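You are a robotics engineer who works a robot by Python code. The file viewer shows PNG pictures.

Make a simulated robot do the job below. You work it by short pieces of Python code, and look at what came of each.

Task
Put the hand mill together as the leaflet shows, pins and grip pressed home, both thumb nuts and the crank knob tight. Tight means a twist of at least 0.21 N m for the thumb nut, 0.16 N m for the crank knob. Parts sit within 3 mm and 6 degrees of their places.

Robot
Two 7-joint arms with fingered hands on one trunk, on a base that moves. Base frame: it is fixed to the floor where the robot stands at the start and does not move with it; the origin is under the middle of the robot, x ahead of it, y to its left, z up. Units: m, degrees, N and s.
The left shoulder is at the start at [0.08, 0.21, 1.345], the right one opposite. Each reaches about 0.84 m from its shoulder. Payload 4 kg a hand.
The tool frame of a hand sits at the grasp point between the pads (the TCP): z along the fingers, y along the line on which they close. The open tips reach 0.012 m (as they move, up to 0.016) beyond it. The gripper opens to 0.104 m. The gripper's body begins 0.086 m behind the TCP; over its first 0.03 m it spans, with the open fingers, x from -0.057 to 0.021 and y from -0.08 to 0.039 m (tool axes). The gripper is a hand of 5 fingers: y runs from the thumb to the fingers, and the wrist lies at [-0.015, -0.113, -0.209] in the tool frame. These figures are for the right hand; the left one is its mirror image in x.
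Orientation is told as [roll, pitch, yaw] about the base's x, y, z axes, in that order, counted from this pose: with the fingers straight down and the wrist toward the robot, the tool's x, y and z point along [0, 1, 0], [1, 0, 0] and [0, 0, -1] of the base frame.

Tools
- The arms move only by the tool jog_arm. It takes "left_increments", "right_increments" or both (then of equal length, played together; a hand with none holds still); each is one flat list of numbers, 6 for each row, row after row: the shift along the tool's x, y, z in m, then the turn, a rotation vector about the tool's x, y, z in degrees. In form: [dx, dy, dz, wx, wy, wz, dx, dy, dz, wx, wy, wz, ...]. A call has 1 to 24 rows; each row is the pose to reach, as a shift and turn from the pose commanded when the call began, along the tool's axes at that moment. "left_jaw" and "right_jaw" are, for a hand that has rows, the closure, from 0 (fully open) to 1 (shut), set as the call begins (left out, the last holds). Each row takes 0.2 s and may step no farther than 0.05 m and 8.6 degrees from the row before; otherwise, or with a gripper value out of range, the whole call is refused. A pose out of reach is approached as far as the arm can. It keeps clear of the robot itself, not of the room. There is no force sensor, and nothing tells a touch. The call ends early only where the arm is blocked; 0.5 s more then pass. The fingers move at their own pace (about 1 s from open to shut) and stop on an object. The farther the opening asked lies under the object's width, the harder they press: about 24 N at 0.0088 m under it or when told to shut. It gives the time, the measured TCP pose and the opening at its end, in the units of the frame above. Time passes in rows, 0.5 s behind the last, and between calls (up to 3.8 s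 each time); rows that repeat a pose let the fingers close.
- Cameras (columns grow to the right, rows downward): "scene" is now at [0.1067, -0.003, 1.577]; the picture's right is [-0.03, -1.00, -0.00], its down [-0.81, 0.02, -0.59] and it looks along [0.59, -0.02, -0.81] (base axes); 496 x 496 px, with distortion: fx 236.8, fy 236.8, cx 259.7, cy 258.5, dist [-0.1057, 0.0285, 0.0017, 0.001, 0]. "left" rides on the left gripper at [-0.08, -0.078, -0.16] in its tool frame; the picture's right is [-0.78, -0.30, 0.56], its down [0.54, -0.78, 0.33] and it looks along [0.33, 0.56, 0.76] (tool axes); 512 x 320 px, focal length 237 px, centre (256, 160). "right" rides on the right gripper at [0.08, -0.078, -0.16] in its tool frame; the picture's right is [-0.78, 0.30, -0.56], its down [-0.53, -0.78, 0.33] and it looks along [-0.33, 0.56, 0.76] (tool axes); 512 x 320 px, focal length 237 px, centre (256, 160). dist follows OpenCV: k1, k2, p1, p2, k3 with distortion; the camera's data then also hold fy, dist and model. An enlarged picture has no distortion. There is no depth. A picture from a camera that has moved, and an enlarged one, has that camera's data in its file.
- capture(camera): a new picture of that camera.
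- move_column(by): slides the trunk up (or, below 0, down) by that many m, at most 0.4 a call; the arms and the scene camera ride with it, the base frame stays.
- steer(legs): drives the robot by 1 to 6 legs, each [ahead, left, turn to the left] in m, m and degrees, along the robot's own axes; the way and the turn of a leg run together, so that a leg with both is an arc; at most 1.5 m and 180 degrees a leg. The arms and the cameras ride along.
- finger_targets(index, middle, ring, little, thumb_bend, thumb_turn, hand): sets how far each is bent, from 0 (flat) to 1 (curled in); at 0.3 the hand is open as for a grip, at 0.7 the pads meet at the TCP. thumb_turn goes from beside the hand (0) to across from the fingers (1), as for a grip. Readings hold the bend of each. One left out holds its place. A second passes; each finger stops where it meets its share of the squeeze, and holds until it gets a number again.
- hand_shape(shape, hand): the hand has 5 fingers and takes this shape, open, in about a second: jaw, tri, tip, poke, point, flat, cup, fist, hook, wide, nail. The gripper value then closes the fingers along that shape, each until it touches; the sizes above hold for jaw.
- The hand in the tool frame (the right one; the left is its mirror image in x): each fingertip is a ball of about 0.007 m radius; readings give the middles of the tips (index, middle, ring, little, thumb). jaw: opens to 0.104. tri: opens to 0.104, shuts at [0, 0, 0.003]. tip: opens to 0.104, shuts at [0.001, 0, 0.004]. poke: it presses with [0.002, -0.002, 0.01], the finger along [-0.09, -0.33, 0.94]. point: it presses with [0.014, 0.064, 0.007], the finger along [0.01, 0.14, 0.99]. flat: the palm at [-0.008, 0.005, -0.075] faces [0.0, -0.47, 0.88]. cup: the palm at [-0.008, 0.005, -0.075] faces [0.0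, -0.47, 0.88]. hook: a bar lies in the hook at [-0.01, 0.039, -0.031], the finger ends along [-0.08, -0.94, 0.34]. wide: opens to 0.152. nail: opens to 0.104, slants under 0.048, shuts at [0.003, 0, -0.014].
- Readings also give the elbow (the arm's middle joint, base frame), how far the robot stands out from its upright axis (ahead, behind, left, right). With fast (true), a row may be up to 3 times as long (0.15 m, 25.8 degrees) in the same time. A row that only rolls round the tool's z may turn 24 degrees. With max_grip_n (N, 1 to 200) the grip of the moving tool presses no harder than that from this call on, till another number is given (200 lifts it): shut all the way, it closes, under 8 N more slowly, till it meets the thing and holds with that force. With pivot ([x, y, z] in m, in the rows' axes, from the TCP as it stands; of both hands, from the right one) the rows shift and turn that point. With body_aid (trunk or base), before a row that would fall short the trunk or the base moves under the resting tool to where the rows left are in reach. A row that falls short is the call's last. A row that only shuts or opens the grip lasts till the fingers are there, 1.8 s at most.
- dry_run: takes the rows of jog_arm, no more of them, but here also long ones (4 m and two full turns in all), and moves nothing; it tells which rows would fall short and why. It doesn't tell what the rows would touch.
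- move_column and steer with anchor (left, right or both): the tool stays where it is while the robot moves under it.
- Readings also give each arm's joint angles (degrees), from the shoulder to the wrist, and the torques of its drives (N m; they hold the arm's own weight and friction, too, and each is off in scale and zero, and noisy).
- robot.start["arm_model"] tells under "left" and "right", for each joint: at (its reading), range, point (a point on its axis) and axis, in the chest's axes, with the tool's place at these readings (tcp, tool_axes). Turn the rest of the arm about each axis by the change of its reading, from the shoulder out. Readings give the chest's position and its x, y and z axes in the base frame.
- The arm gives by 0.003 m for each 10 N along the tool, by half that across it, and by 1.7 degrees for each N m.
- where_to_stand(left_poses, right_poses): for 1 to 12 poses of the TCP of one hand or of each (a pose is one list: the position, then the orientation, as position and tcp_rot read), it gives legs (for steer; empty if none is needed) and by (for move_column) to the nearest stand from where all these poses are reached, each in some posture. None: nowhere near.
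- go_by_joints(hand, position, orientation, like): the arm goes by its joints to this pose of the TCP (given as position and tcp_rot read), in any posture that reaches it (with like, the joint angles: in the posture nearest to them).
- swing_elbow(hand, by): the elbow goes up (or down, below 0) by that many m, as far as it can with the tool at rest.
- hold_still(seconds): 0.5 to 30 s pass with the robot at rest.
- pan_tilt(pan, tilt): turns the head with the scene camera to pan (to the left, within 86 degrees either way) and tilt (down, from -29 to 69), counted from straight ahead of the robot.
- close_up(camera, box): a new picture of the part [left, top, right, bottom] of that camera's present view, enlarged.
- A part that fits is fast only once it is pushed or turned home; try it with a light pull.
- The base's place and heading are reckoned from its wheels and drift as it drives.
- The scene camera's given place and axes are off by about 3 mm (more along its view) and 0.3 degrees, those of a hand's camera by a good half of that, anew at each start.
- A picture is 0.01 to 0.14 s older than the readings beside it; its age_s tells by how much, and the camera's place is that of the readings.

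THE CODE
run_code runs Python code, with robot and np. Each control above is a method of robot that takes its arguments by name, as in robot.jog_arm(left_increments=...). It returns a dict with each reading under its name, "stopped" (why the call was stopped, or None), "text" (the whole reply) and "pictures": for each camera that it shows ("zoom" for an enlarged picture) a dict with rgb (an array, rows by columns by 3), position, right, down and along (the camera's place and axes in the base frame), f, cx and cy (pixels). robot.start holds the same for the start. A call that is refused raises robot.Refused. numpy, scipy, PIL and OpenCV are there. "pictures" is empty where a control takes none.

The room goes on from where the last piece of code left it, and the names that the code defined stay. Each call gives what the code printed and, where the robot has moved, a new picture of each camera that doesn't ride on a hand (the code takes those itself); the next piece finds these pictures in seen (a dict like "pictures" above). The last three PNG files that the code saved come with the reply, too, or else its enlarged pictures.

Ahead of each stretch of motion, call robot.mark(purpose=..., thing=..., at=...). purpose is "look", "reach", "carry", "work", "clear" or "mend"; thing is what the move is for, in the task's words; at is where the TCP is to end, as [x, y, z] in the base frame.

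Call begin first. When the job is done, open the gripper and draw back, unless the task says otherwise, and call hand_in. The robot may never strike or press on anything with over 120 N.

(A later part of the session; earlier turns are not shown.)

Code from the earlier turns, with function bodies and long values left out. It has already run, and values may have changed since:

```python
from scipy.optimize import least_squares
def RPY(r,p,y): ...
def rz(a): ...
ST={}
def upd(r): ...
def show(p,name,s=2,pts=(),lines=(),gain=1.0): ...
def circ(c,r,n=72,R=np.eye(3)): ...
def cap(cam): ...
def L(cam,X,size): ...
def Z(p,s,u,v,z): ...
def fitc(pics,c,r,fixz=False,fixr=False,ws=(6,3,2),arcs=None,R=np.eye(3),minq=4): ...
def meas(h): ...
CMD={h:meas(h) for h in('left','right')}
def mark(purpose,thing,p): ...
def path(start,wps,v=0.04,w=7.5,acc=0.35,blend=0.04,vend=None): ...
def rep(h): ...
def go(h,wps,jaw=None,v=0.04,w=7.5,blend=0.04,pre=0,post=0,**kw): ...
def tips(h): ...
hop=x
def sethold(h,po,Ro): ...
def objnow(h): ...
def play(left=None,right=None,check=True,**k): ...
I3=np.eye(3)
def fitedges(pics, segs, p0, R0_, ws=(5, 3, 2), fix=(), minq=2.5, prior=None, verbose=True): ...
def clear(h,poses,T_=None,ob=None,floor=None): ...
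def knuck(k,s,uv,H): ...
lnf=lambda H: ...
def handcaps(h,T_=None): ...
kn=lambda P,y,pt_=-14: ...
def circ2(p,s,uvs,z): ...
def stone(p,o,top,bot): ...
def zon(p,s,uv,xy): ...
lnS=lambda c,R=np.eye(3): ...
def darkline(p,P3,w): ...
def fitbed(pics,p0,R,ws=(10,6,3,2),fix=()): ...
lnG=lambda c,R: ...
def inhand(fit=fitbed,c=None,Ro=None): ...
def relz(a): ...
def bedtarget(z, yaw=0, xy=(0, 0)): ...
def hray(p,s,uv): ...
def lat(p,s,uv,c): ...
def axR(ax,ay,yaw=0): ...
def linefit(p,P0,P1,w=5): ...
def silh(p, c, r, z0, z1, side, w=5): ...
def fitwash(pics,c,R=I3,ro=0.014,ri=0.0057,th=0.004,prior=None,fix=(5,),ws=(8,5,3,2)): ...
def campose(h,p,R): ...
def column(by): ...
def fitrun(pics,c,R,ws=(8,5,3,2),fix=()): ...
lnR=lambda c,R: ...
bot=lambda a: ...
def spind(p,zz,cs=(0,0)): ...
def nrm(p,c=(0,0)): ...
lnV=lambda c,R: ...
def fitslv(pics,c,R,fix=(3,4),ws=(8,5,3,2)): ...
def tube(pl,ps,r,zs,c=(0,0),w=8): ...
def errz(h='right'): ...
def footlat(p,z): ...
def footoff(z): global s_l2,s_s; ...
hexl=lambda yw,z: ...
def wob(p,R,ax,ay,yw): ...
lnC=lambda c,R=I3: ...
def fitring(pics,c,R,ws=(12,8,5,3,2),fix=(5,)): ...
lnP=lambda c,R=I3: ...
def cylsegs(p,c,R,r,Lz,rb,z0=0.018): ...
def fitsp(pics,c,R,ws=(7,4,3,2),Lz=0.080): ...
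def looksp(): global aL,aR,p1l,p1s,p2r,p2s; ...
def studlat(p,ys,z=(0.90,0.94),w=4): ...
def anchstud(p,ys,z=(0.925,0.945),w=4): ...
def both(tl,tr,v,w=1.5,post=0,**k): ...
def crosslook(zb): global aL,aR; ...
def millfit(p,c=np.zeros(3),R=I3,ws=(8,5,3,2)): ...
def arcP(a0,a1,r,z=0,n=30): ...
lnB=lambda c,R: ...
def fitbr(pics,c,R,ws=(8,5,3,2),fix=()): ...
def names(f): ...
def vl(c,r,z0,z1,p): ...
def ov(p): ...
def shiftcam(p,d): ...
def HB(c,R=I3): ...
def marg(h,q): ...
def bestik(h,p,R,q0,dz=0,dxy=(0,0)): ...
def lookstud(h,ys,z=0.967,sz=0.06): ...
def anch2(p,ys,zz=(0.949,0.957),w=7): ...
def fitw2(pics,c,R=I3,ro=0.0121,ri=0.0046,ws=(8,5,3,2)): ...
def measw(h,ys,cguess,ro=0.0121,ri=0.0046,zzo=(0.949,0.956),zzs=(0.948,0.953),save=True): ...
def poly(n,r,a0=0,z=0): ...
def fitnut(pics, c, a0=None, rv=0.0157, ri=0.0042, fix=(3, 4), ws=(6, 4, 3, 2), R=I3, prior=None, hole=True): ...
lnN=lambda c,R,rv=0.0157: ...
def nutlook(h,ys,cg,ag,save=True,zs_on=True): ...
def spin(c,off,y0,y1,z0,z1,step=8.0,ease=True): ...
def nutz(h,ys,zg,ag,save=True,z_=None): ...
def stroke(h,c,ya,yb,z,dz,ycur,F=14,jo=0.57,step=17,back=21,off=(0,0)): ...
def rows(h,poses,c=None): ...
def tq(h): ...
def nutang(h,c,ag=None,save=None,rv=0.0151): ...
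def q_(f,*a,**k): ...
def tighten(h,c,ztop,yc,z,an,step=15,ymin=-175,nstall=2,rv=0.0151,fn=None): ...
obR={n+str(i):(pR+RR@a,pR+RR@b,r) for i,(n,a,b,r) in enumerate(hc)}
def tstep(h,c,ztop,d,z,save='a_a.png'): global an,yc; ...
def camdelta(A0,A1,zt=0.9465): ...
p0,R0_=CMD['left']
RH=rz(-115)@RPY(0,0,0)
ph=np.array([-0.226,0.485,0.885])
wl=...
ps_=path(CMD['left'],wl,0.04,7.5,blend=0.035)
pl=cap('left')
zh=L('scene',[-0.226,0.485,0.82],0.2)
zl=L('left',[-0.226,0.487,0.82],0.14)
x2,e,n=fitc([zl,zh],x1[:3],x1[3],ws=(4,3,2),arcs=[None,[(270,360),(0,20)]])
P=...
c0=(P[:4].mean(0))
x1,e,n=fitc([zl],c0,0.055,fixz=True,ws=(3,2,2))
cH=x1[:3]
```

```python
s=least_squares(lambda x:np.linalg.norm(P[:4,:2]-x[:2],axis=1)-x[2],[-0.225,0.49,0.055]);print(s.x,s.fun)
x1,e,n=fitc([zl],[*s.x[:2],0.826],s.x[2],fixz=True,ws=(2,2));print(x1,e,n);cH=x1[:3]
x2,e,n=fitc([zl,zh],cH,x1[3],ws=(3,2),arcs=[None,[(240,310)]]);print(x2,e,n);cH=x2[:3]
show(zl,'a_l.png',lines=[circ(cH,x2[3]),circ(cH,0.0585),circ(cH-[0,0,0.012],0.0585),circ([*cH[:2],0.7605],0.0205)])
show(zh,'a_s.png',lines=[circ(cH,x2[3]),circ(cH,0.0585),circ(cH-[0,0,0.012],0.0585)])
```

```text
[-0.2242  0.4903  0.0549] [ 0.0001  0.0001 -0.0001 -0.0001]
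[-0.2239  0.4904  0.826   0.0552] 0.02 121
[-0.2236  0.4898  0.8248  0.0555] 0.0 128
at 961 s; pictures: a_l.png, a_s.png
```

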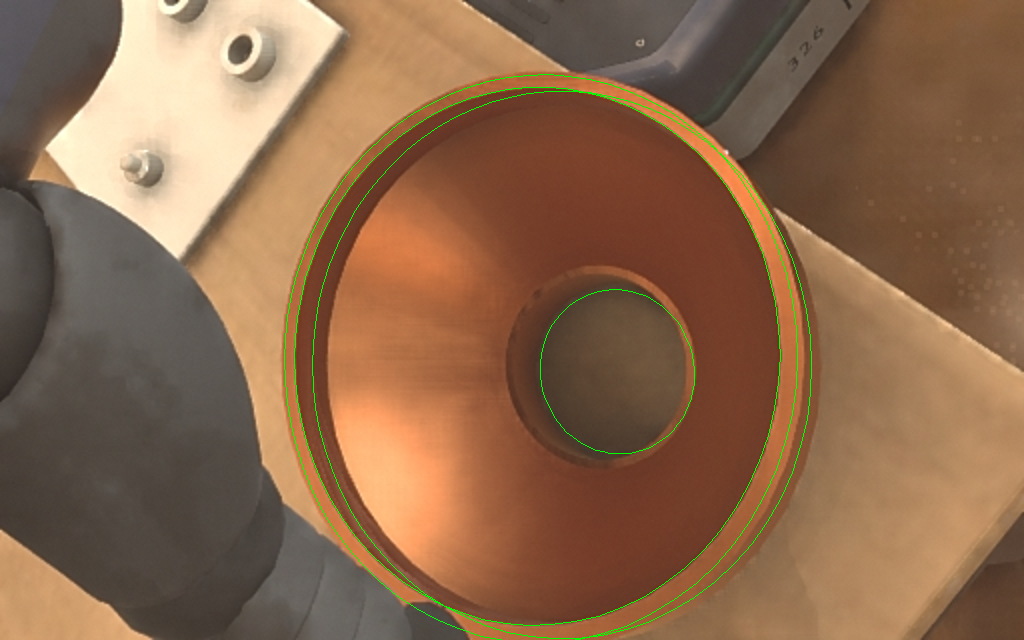

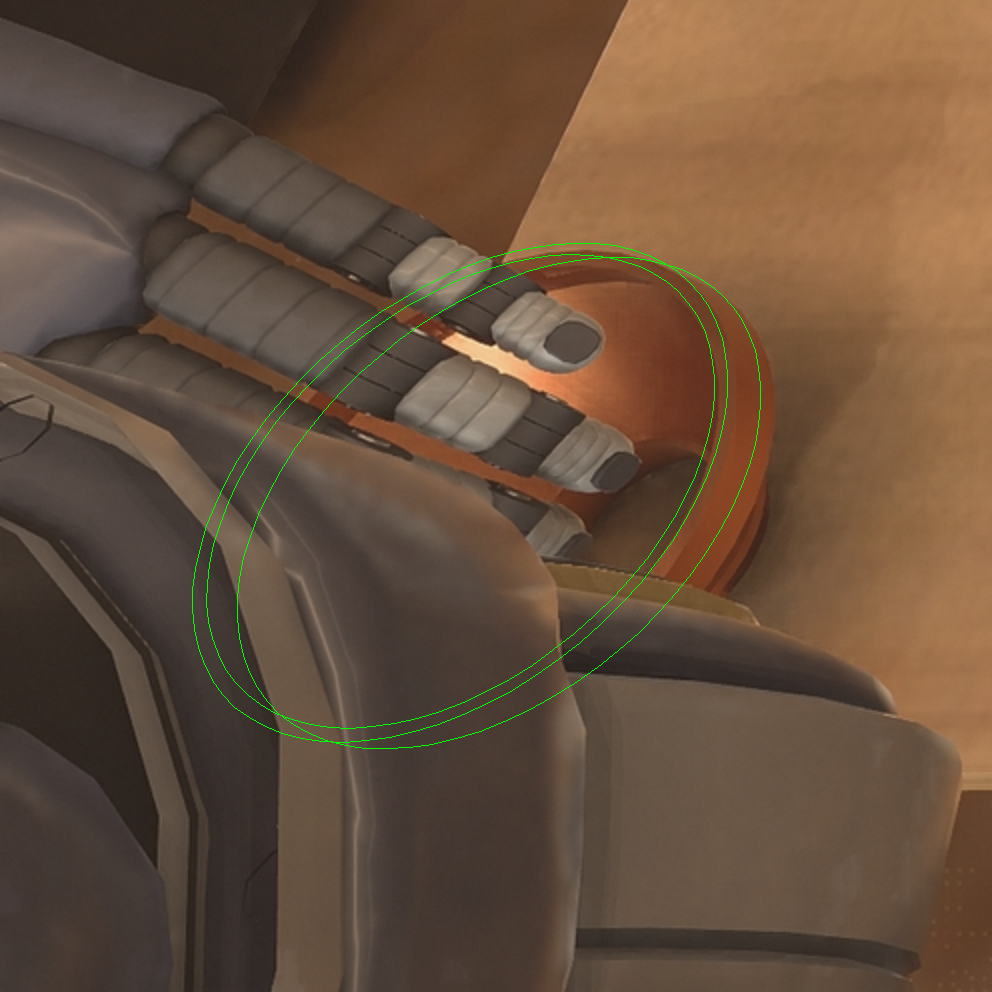

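```python
cH=np.array([-0.2237,0.4897,0.825])
pgH=np.r_[cH[:2],0.8155]-RH@np.array([0.005,0,0])
go('left',[(pgH+[0,0,0.035],RH),(pgH,RH)],v=0.022,blend=0.01)
t=tips('left');print(np.round(np.linalg.norm(t[:,:2]-cH[:2],axis=1),4),np.round(t[:,2],4))
play(left=[CMD['left']]*3,lj=0.45,max_grip_n=10)
t=tips('left');print(np.round(np.linalg.norm(t[:,:2]-cH[:2],axis=1),4),np.round(t[:,2],4),ST['left_fingertips'])
pl=cap('left');show(pl,'a_l.png',lines=[circ(cH,0.0553)],pts=t)
```

```text
L [-0.2255  0.4907  0.815 ] [   0.1   -0.1 -114.9] err mm [ 2.7 -1.2 -0.5] deg [-0.1 -0.   0.1] w 0.1519 elb [-0.41  0.47  1.16]
[0.0826 0.0845 0.0883 0.0893 0.0837] [0.8289 0.8285 0.8316 0.8534 0.8311]
L [-0.2263  0.4919  0.8162] [   0.    -0.2 -114.9] err mm [1.9 0.  0.7] deg [-0.2  0.1  0.1] w 0.1129 elb [-0.41  0.47  1.16]
[0.0633 0.0605 0.0614 0.0661 0.0696] [0.8153 0.8134 0.8163 0.8349 0.8187] [[-0.0069, 0.0633, 0.0011], [0.0112, 0.0608, 0.003], [0.028, 0.0571, 0.0001], [0.0424, 0.0542, -0.0185], [-0.0006, -0.0686, -0.0027]]
at 968 s; pictures: scene, a_l.png
```

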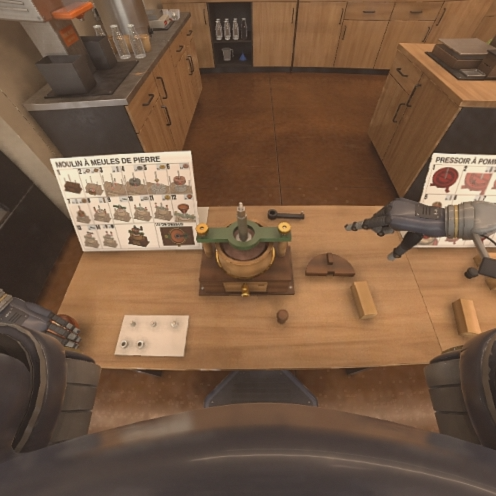

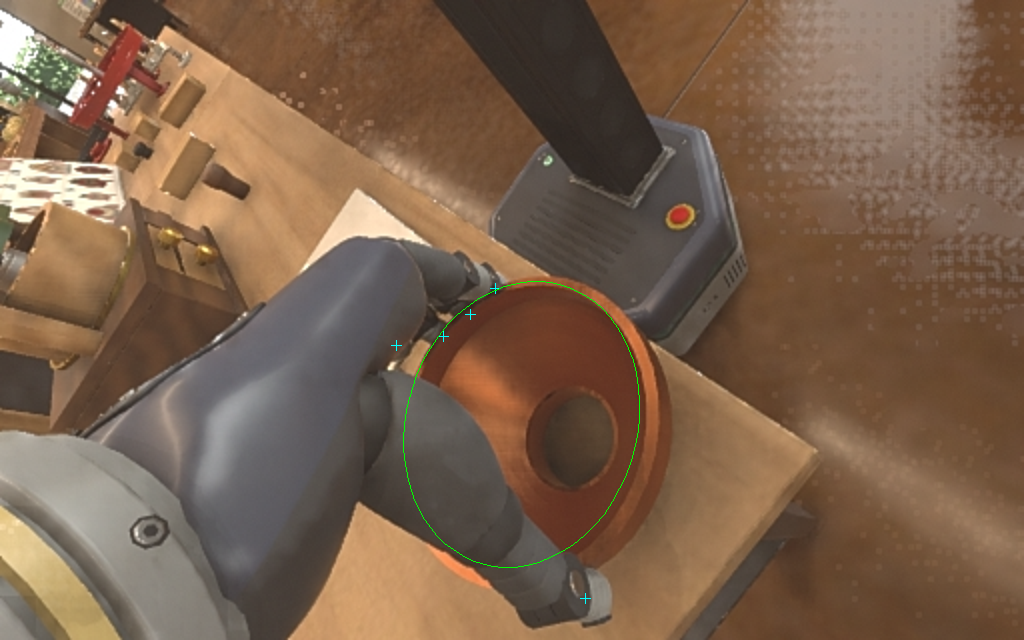

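```python
def fithop(pics,c,R=I3,prior=5,ws=(8,5,3,2)):
    c,R=fitedges(pics,[[circ([0,0,0],0.0553,120)] for p in pics],c,R,ws=ws,fix=(5,),prior=prior,minq=4,verbose=False)
    print('hopper',np.round(c,4),'axis',np.round(np.degrees(R[:2,2]),1));return c,R
lnH=lambda c,R:[circ(c,0.0553,R=R),circ(c,0.06,R=R),circ(c-R[:,2]*0.0645,0.0245,R=R)]
c0,R0h=fithop([pl],cH+[0,0.003,0]);sethold('left',c0,R0h)
mark('carry','copper hopper',[0,0,0.99])
go('left',[(pgH+[0.002,0,0.015],RH),(pgH+[0.015,-0.005,0.04],RH)],v=0.014,blend=0.01)
pl=cap('left');c1,R1=objnow('left');c2,R2=fithop([pl],c1,R1);print(c1,ST['left_fingertips'])
show(pl,'a_l.png',lines=lnH(c2,R2))
```

```text
hopper [-0.2233  0.4931  0.828 ] axis [-1.9  1.8]
L [-0.2111  0.4864  0.8557] [   0.1   -0.1 -114.9] err mm [ 2.1 -0.4  0.2] deg [-0.1 -0.   0.1] w 0.1144 elb [-0.4   0.47  1.18]
hopper [-0.2067  0.4886  0.8685] axis [-2.8  5.8]
[-0.2081  0.4877  0.8675] [[-0.0065, 0.0612, 0.0019], [0.0108, 0.06, 0.0028], [0.0279, 0.056, 0.0001], [0.0436, 0.0529, -0.0171], [0.0013, -0.0678, -0.0038]]
at 971 s; pictures: scene, a_l.png
```

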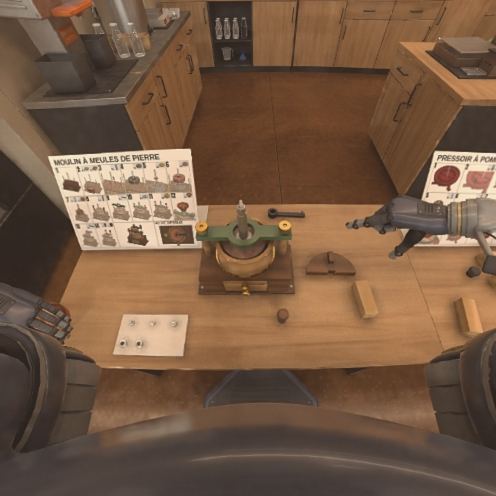

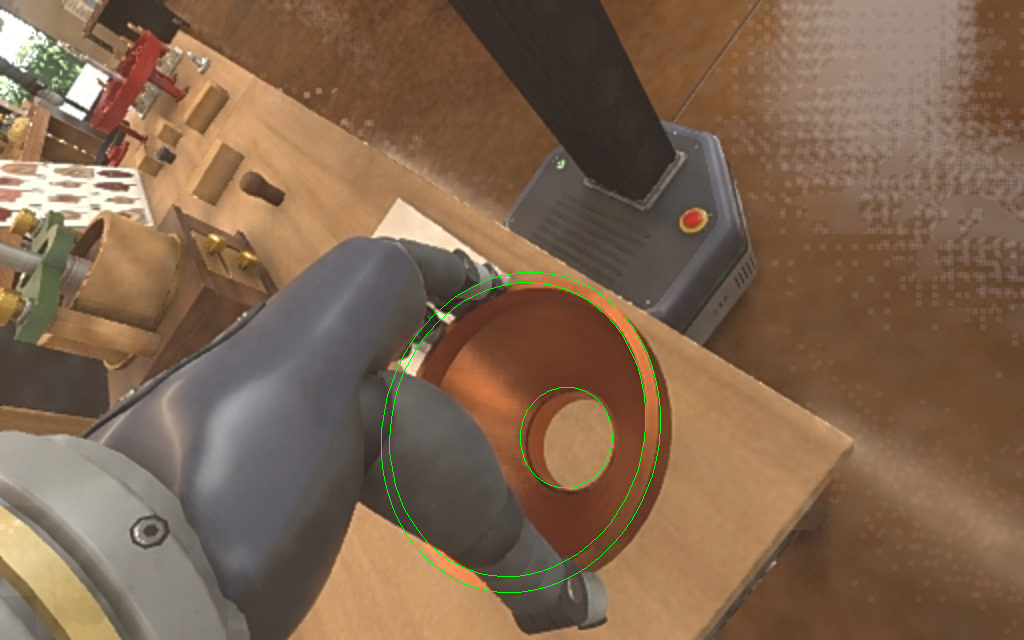

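```python
RH2=rz(-85)@RPY(0,0,0);hh=np.array([0.003,-0.002,-0.0095])
pt=np.array([0,0,1.125])-RH2@hh
wl=[([-0.15,0.36,0.99],rz(-108)@RPY(0,0,0)),([-0.06,0.13,1.125],rz(-92)@RPY(0,0,0)),(pt,RH2)]
go('left',wl,v=0.035,w=6,blend=0.06)
p,R=meas('left');c1=p+R@hh
zs=L('scene',[0,0,1.09],0.16);pr=cap('right');pl=cap('left')
c2,R2=fithop([pl,zs],c1,I3,ws=(10,6,3,2));print(c1,ST['left_fingertips'])
show(pl,'a_l.png',lines=lnH(c2,R2));show(zs,'a_s.png',lines=lnH(c2,R2));show(pr,'a_r.png',lines=lnH(c2,R2))
```

```text
L [-0.0028 -0.0024  1.115 ] [  0.   0. -85.] err mm [ 0.1 -0.1 -0.5] deg [0. 0. 0.] w 0.1133 elb [-0.14  0.36  1.22]
hopper [0.0007 0.0001 1.1219] axis [-2.3 -1.4]
[ 0.0001 -0.0001  1.1245] [[-0.0059, 0.061, 0.0019], [0.0108, 0.06, 0.0028], [0.0279, 0.0572, 0.0005], [0.0436, 0.0529, -0.0171], [0.0005, -0.0677, -0.0027]]
at 980 s; pictures: scene, a_l.png, a_s.png, a_r.png
```

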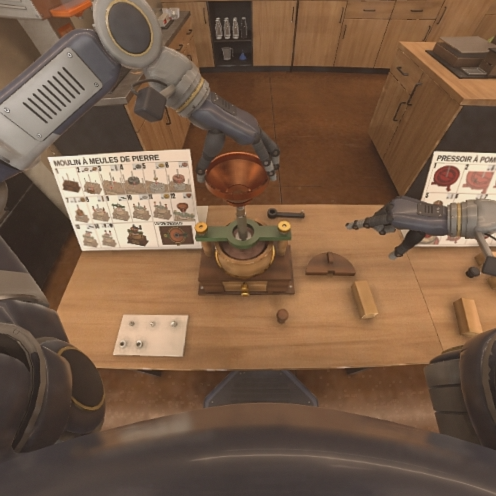

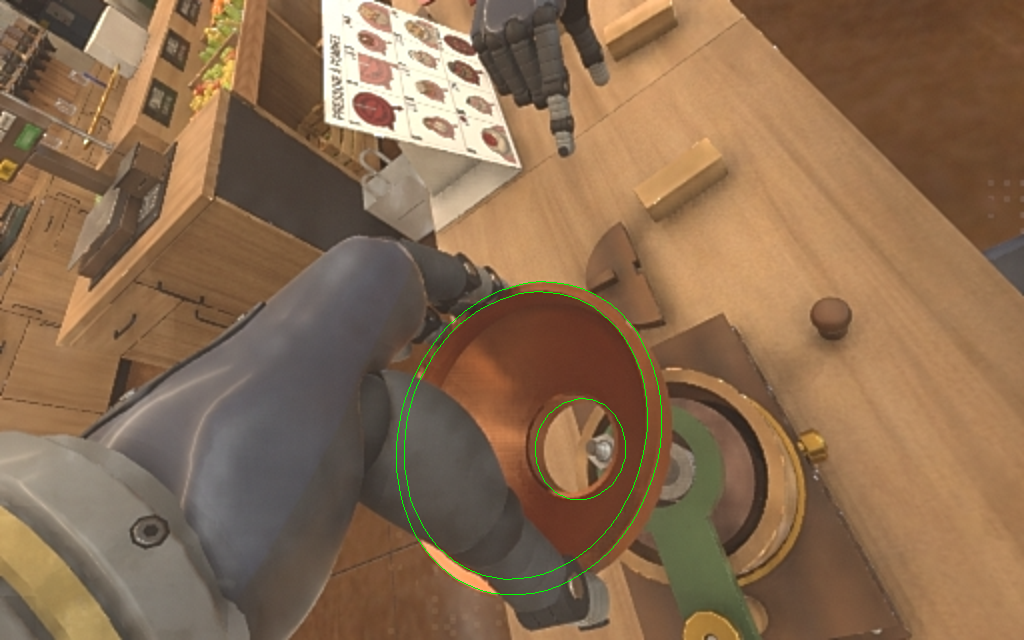

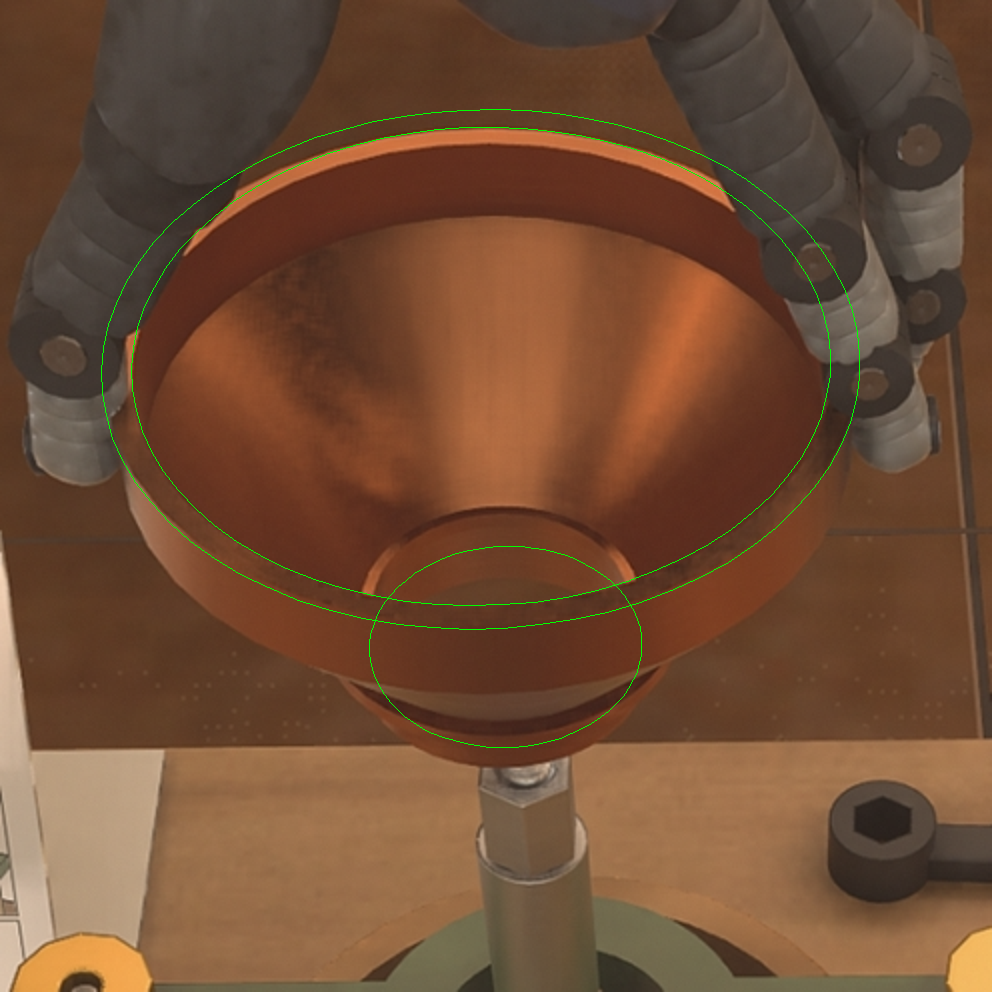

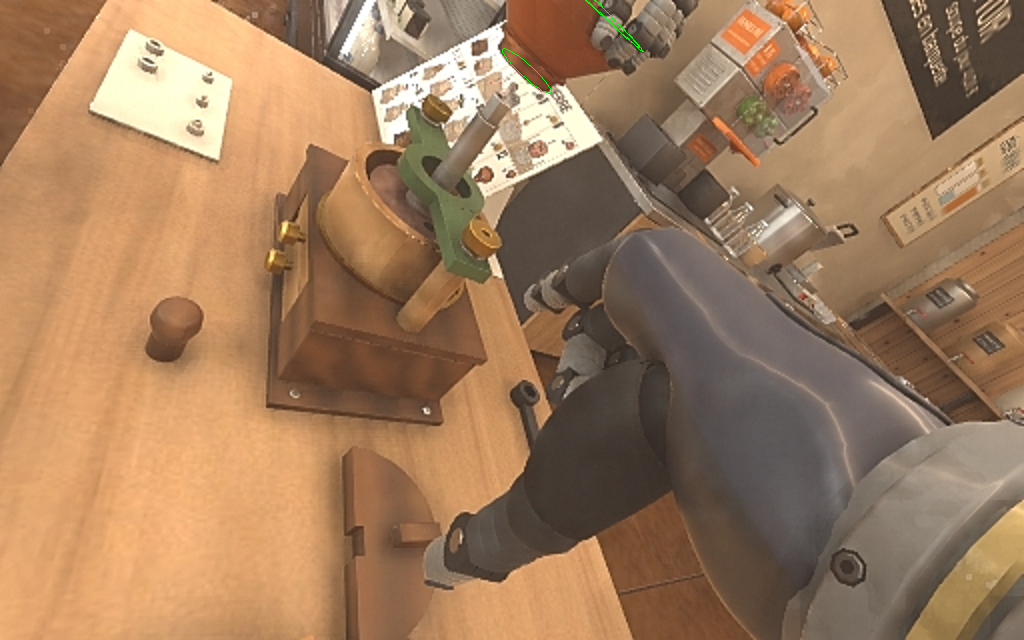

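```python
p0=CMD['left'][0]
go('left',[(p0+[0,0,-0.104],RH2)],v=0.025)
zs=L('scene',[0,0,0.985],0.16);zo=L('right',[0,0,0.97],0.11);pl=cap('left')
p,R=meas('left');c1=p+R@hh-[0.002,0,0.002]
segs=[circ([0,0,0],0.0553,120),arcP(-70,70,0.06,0,50)]
c2,R2=fitedges([zs,zo],[segs,[arcP(150,330,0.06,0,60),arcP(-20,150,0.0553,0,60)]],c1,I3,ws=(8,5,3,2),fix=(5,),prior=5,minq=4);print(np.round(np.degrees(R2[:2,2]),1))
ls=lnH(c2,R2)+[circ([0,0,0.947],0.0265),circ([0,0,0.947],0.0425)]
show(zs,'a_s.png',lines=ls);show(zo,'a_r.png',lines=ls);show(zo,'a_b.png')
```

```text
L [-0.0037 -0.0017  1.0116] [  0.   0. -85.] err mm [-0.8  0.6  0.1] deg [0. 0. 0.] w 0.1133 elb [-0.15  0.37  1.17]
fit [-0.0043 -0.0016  1.0187] [-1.49 -0.2   0.01] med 0.8 123
[-0.2  1.5]
at 985 s; pictures: scene, a_s.png, a_r.png, a_b.png
```

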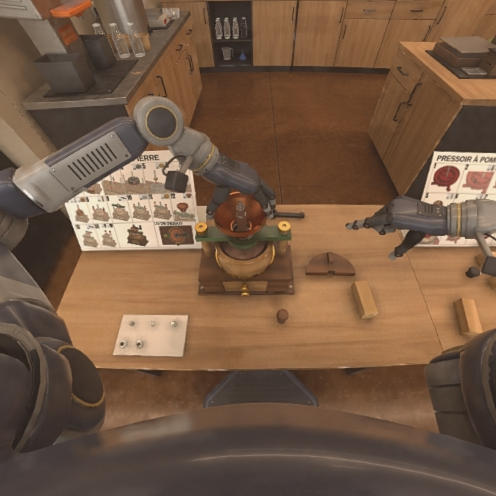

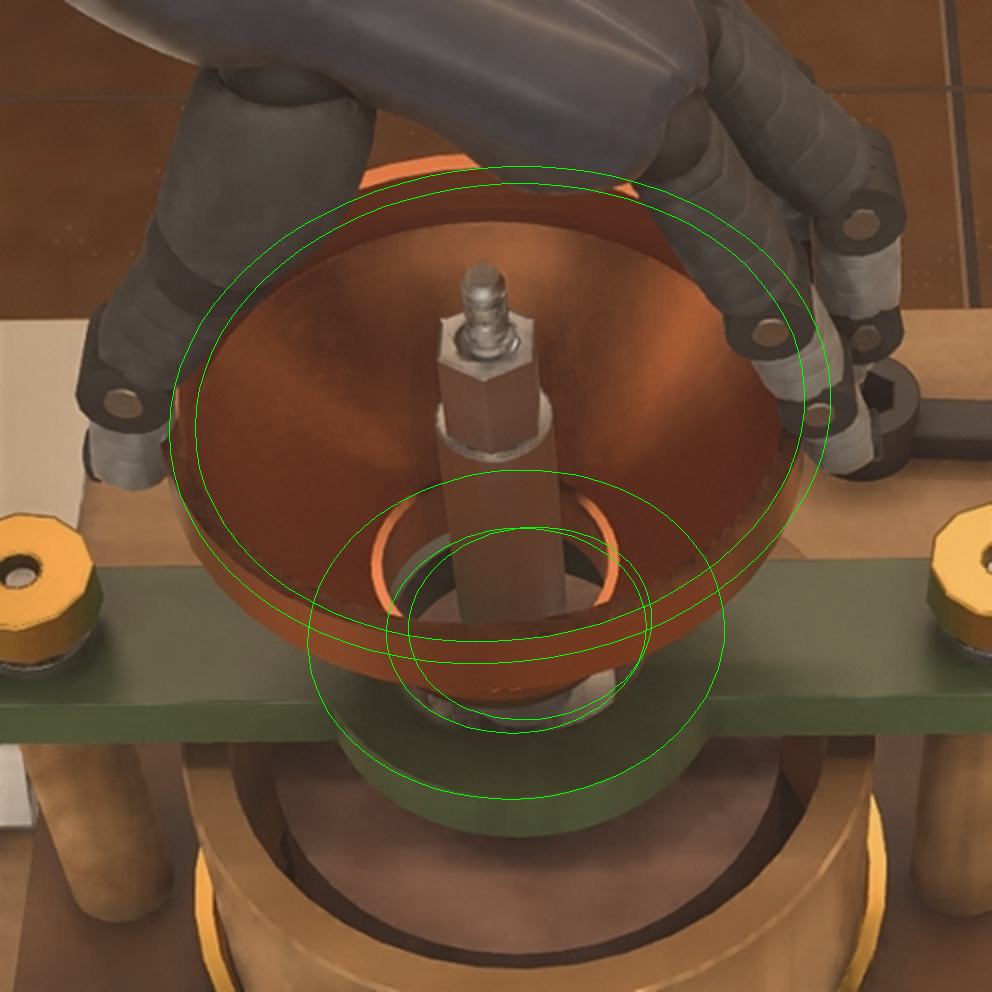

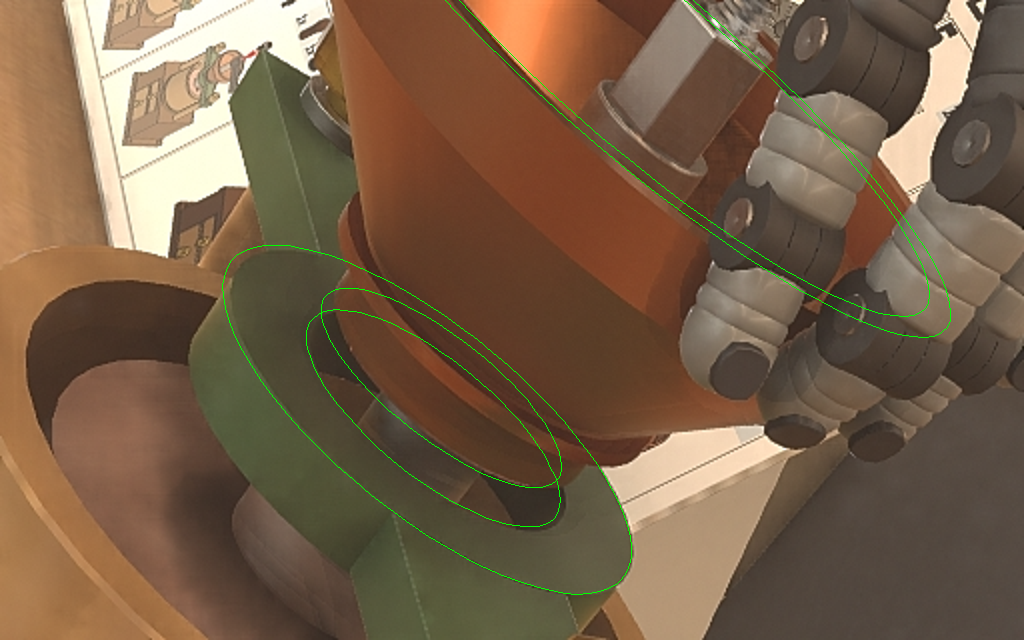

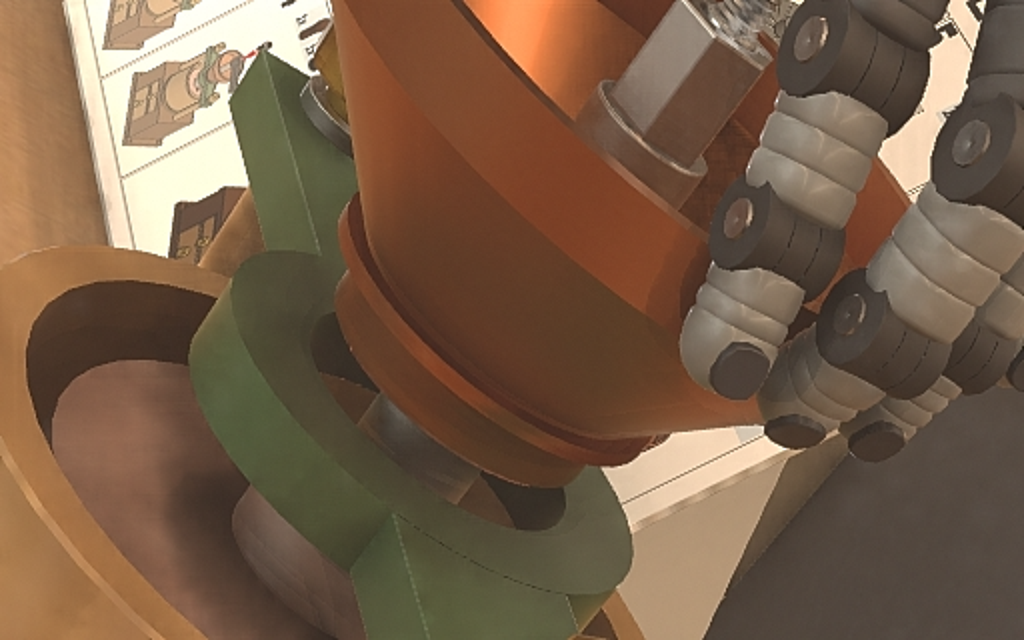

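```python
az=lambda p,c=(0,0):np.degrees(np.arctan2(*(p['position'][:2]-np.array(c))[::-1]))
# bridge ring in each view
zb=L('scene',[0,0,0.95],0.27)
ar=az(zo);as_=az(zs)
cb1,_=fitedges([zo],[[arcP(ar-100,ar-30,0.0425,0,30),arcP(ar+50,ar+110,0.0425,0,30),arcP(ar-100,ar+100,0.0265,0,60)]],[0,-0.001,0.947],I3,ws=(6,3,2),fix=(2,3,4,5),minq=2)
cb2,_=fitedges([zs],[[arcP(140,220,0.0425,0,40),arcP(140,220,0.0425,-0.012,40),arcP(140,220,0.0265,0,40)]],[0,-0.001,0.947],I3,ws=(6,3,2),fix=(2,3,4,5),minq=2)
# lateral offsets of neck silhouettes and hole
def la(p,uv,c): return -lat(p,2,uv,c)
print('right: neck',[round(la(zo,uv,[0,0])*1000,1) for uv in[(336,298),(584,467)]],'flange',[round(la(zo,uv,[0,0])*1000,1) for uv in[(350,203),(645,445)]],'hole',[round(la(zo,uv,[0,0])*1000,1) for uv in[(317,322),(561,517)]])
cn_,e,n=fitc([zs],Z(zs,2,495.5,562,0.972),0.0215,fixz=True,arcs=[[(40,120),(240,320)]],ws=(4,3,2));print(cn_,e,n,'lat',nrm(zs)@cn_[:2],'hole lat',nrm(zs)@cb2[:2],nrm(zs),nrm(zo))
show(zs,'a_s.png',lines=[circ(cn_[:3],cn_[3]),circ(cb2,0.0265),circ(cb2,0.0425)]);show(zo,'a_r.png',lines=[circ(cb1,0.0265),circ(cb1,0.0425)])
```

```text
fit [ 0.0009 -0.0005  0.947 ] [0. 0. 0.] med 0.79 120
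fit [-0.0004 -0.0009  0.947 ] [0. 0. 0.] med 0.82 111
right: neck [np.float64(25.2), np.float64(-25.1)] flange [np.float64(31.8), np.float64(-31.0)] hole [np.float64(25.6), np.float64(-27.3)]
[-0.0029  0.0027  0.972   0.0222] 0.28 53 lat 0.0029479345335366026 hole lat -0.0008181432258711297 [-0.1042  0.9946] [-0.8791  0.4767]
at 988 s; pictures: a_s.png, a_r.png
```

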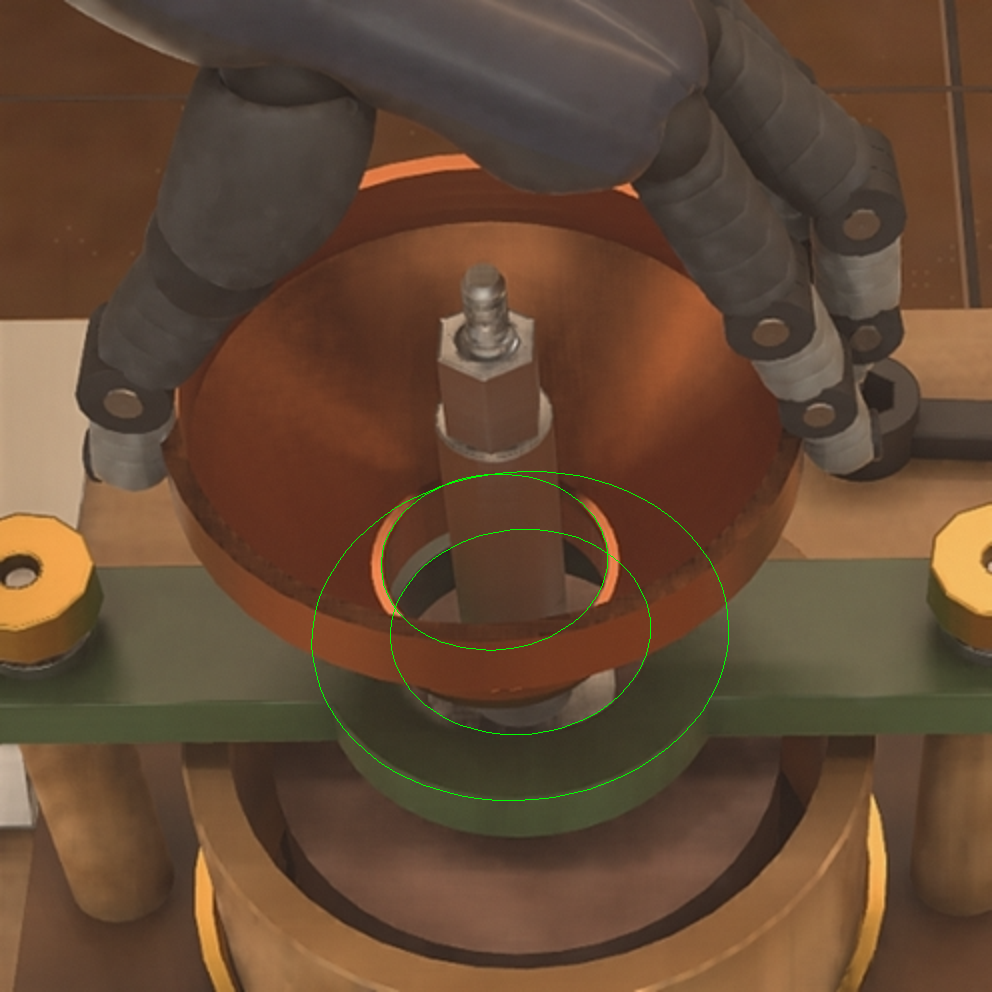

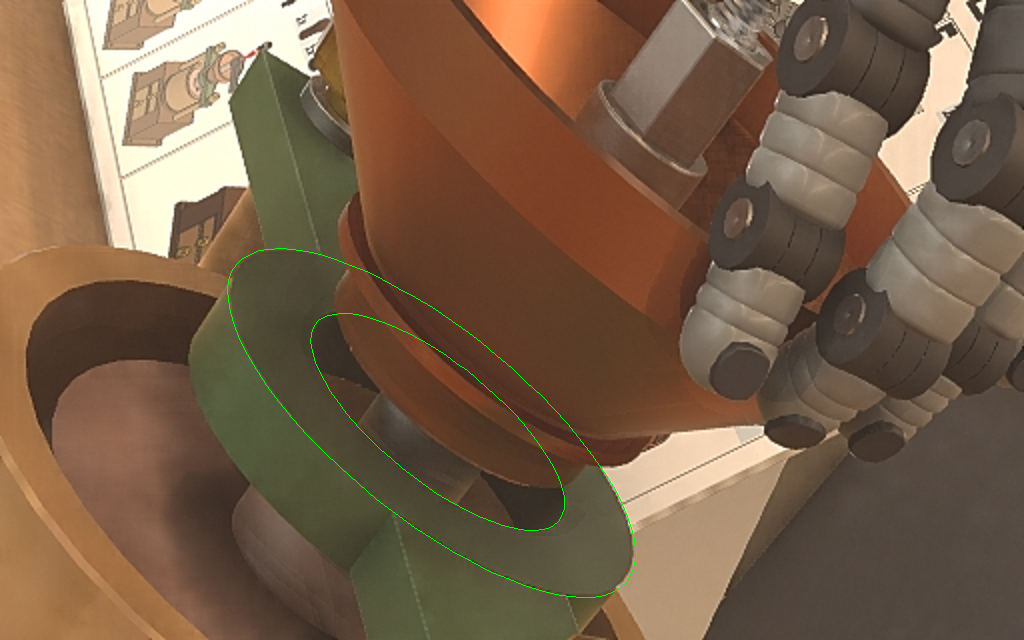

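```python
p0=CMD['left'][0]
play(left=[(p0+[-0.0005,-0.002,-0.001],RH2),(p0+[-0.001,-0.0036,-0.004],RH2),(p0+[-0.001,-0.0036,-0.006],RH2)])
zs=L('scene',[0,0,0.985],0.16);zo=L('right',[0,0,0.955],0.08)
cn_,e,n=fitc([zs],cn_[:3]+[-0.001,-0.0036,-0.006],0.0222,fixz=True,arcs=[[(40,120),(240,320)]],ws=(4,3,2))
cb2,_=fitedges([zs],[[arcP(140,220,0.0425,0,40),arcP(140,220,0.0425,-0.012,40)]],[0,-0.001,0.947],I3,ws=(6,3,2),fix=(2,3,4,5),minq=2)
print(cn_,e,n,'lat',nrm(zs)@cn_[:2],'hole lat',nrm(zs)@cb2[:2])
show(zs,'a_s.png',lines=[circ(cn_[:3],cn_[3])]);show(zo,'a_r.png')
```

```text
L [-0.0046 -0.0065  1.0056] [  0.   0. -85.] err mm [-0.7 -0.6  0.1] deg [0. 0. 0.] w 0.1133 elb [-0.14  0.37  1.17]
fit [-0.0005 -0.0011  0.947 ] [0. 0. 0.] med 1.0 80
[-0.0042 -0.0007  0.966   0.0222] 0.29 53 lat -0.00028524132776617395 hole lat -0.0010685278352242954
at 992 s; pictures: scene, a_s.png, a_r.png
```

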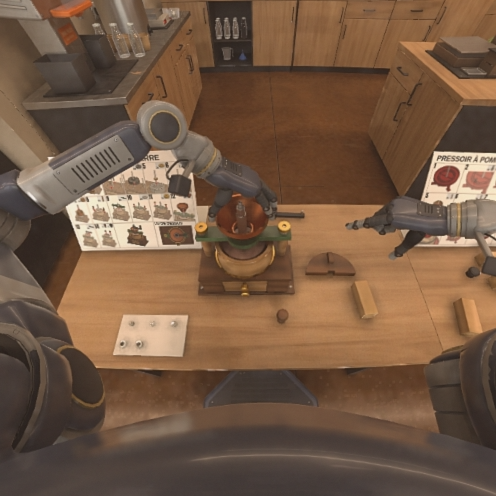

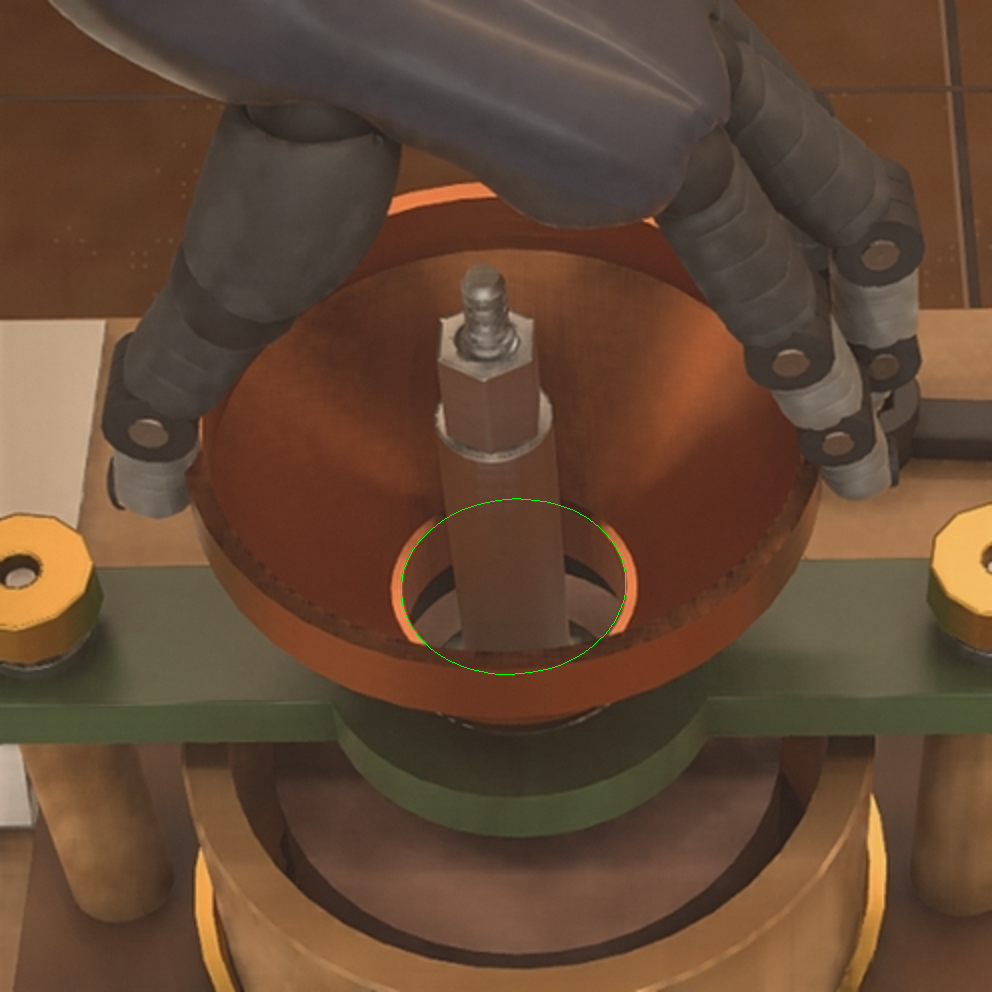

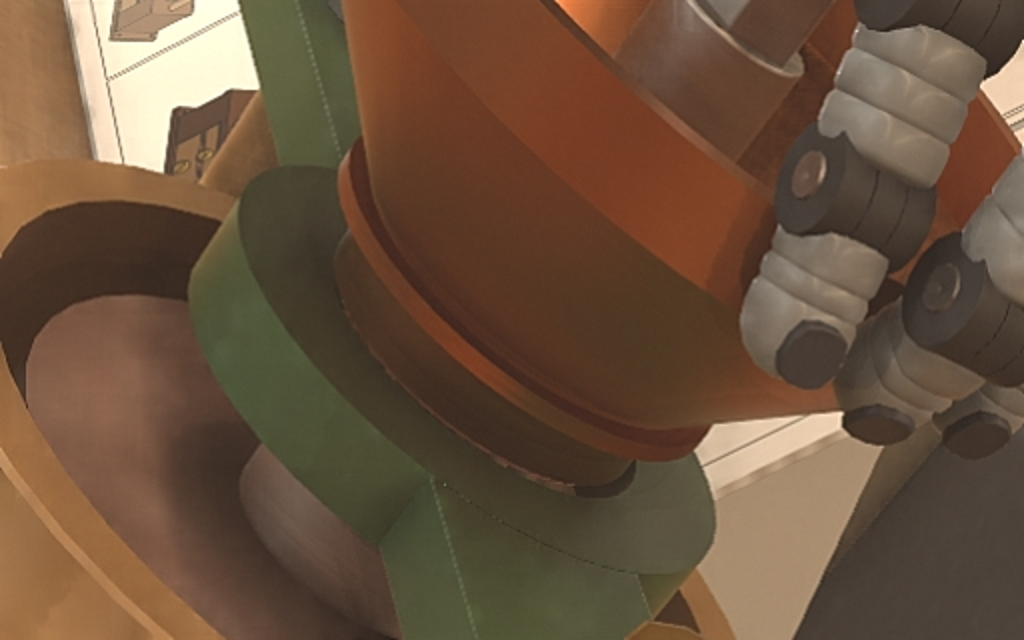

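```python
p0=CMD['left'][0]
play(left=[(p0+[0.001,-0.0006,-0.0005],RH2),(p0+[0.001,-0.0006,-0.003],RH2),(p0+[0.001,-0.0006,-0.007],RH2),(p0+[0.001,-0.0006,-0.0105],RH2),(p0+[0.001,-0.0006,-0.012],RH2)])
zs=L('scene',[0,0,0.985],0.16);zo=L('right',[0,0,0.955],0.08);show(zs,'a_s.png');show(zo,'a_r.png')
```

```text
L [-0.005  -0.0065  0.9988] [  0.1  -0.5 -85. ] err mm [-2.1 -0.   5.3] deg [-0.5 -0.1  0. ] w 0.106 elb [-0.14  0.37  1.16]
at 997 s; pictures: scene, a_s.png, a_r.png
```

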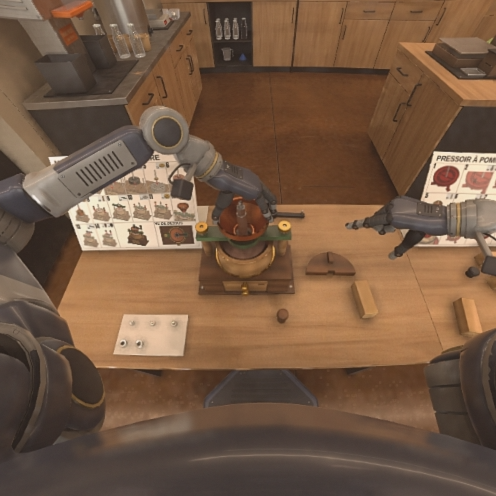

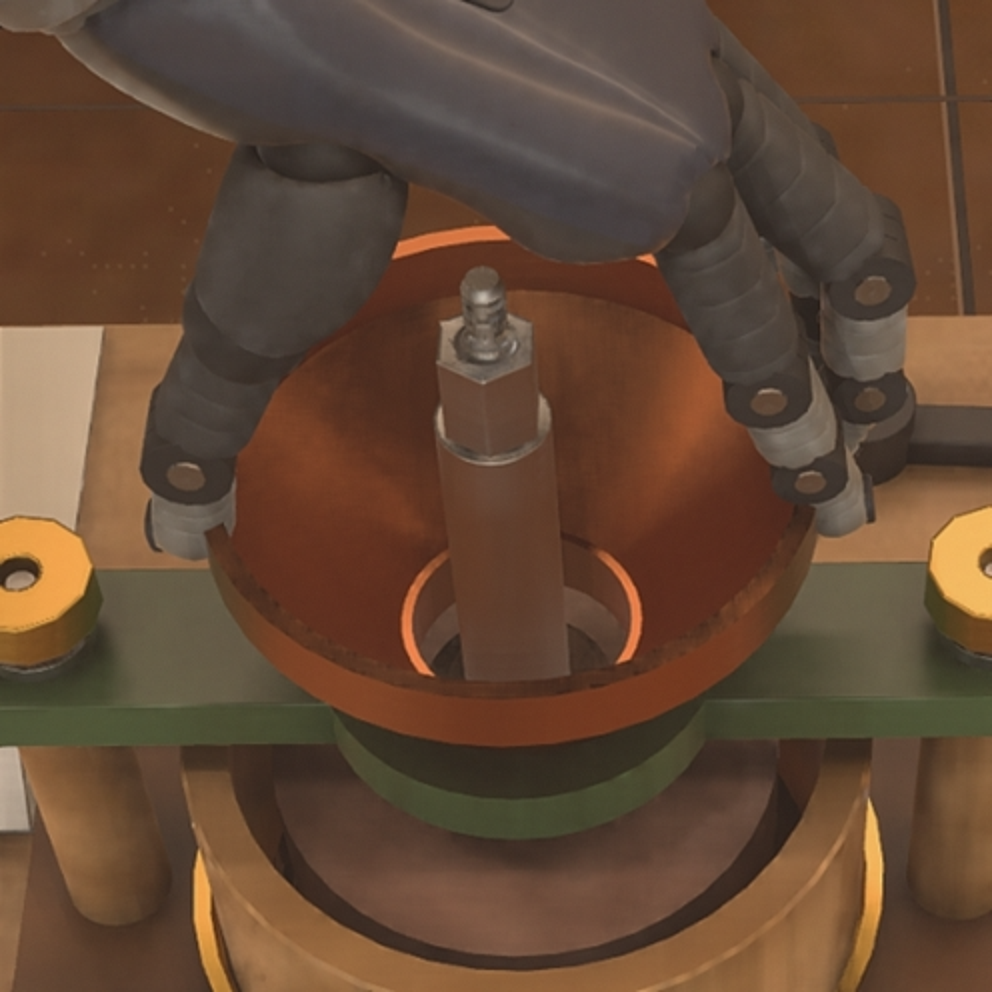

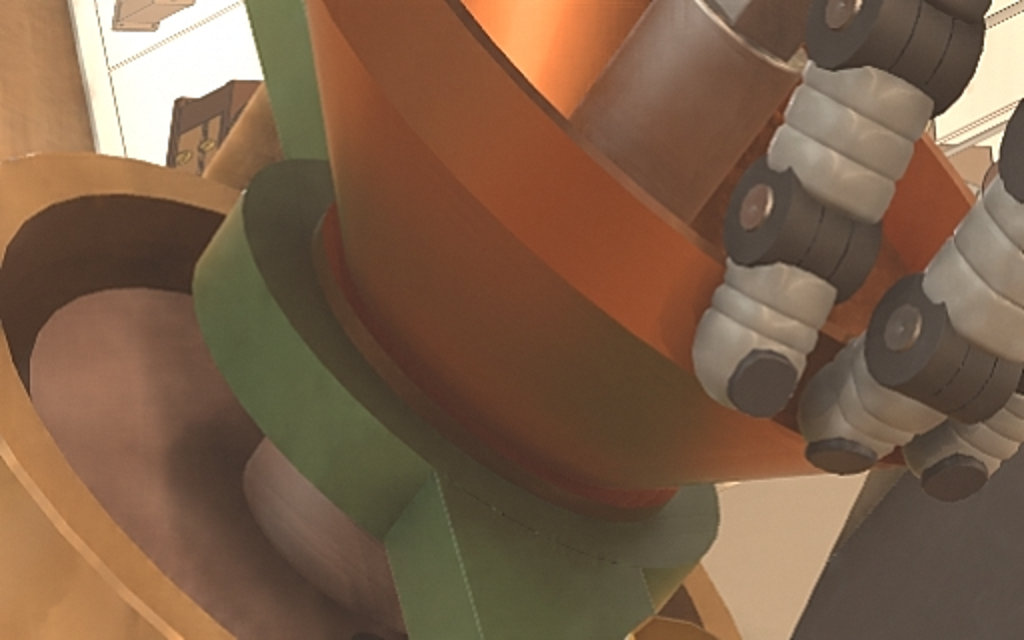

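```python
p0=CMD['left'][0]
pOL=np.array([-0.082,0.245,1.04]);ROL=rz(-65)@RPY(0,-22,0)
mark('clear','copper hopper',pOL)
play(left=[(p0+[0,0,0.004],RH2)]*3,lj=0.0,max_grip_n=200)
zs=L('scene',[0,0,0.985],0.16);show(zs,'a_c.png');print(ST['left_fingertips'])
```

```text
L [-0.0014 -0.0069  0.997 ] [ -0.1  -0.1 -85.1] err mm [ 1.5 -0.4 -0.5] deg [-0.1  0.1 -0.1] w 0.1398 elb [-0.14  0.37  1.16]
[[-0.0063, 0.0759, -0.0085], [0.0114, 0.0755, -0.0061], [0.0282, 0.0727, -0.0088], [0.0443, 0.0703, -0.0301], [-0.0026, -0.0821, -0.0127]]
at 1000 s; pictures: scene, a_c.png
```

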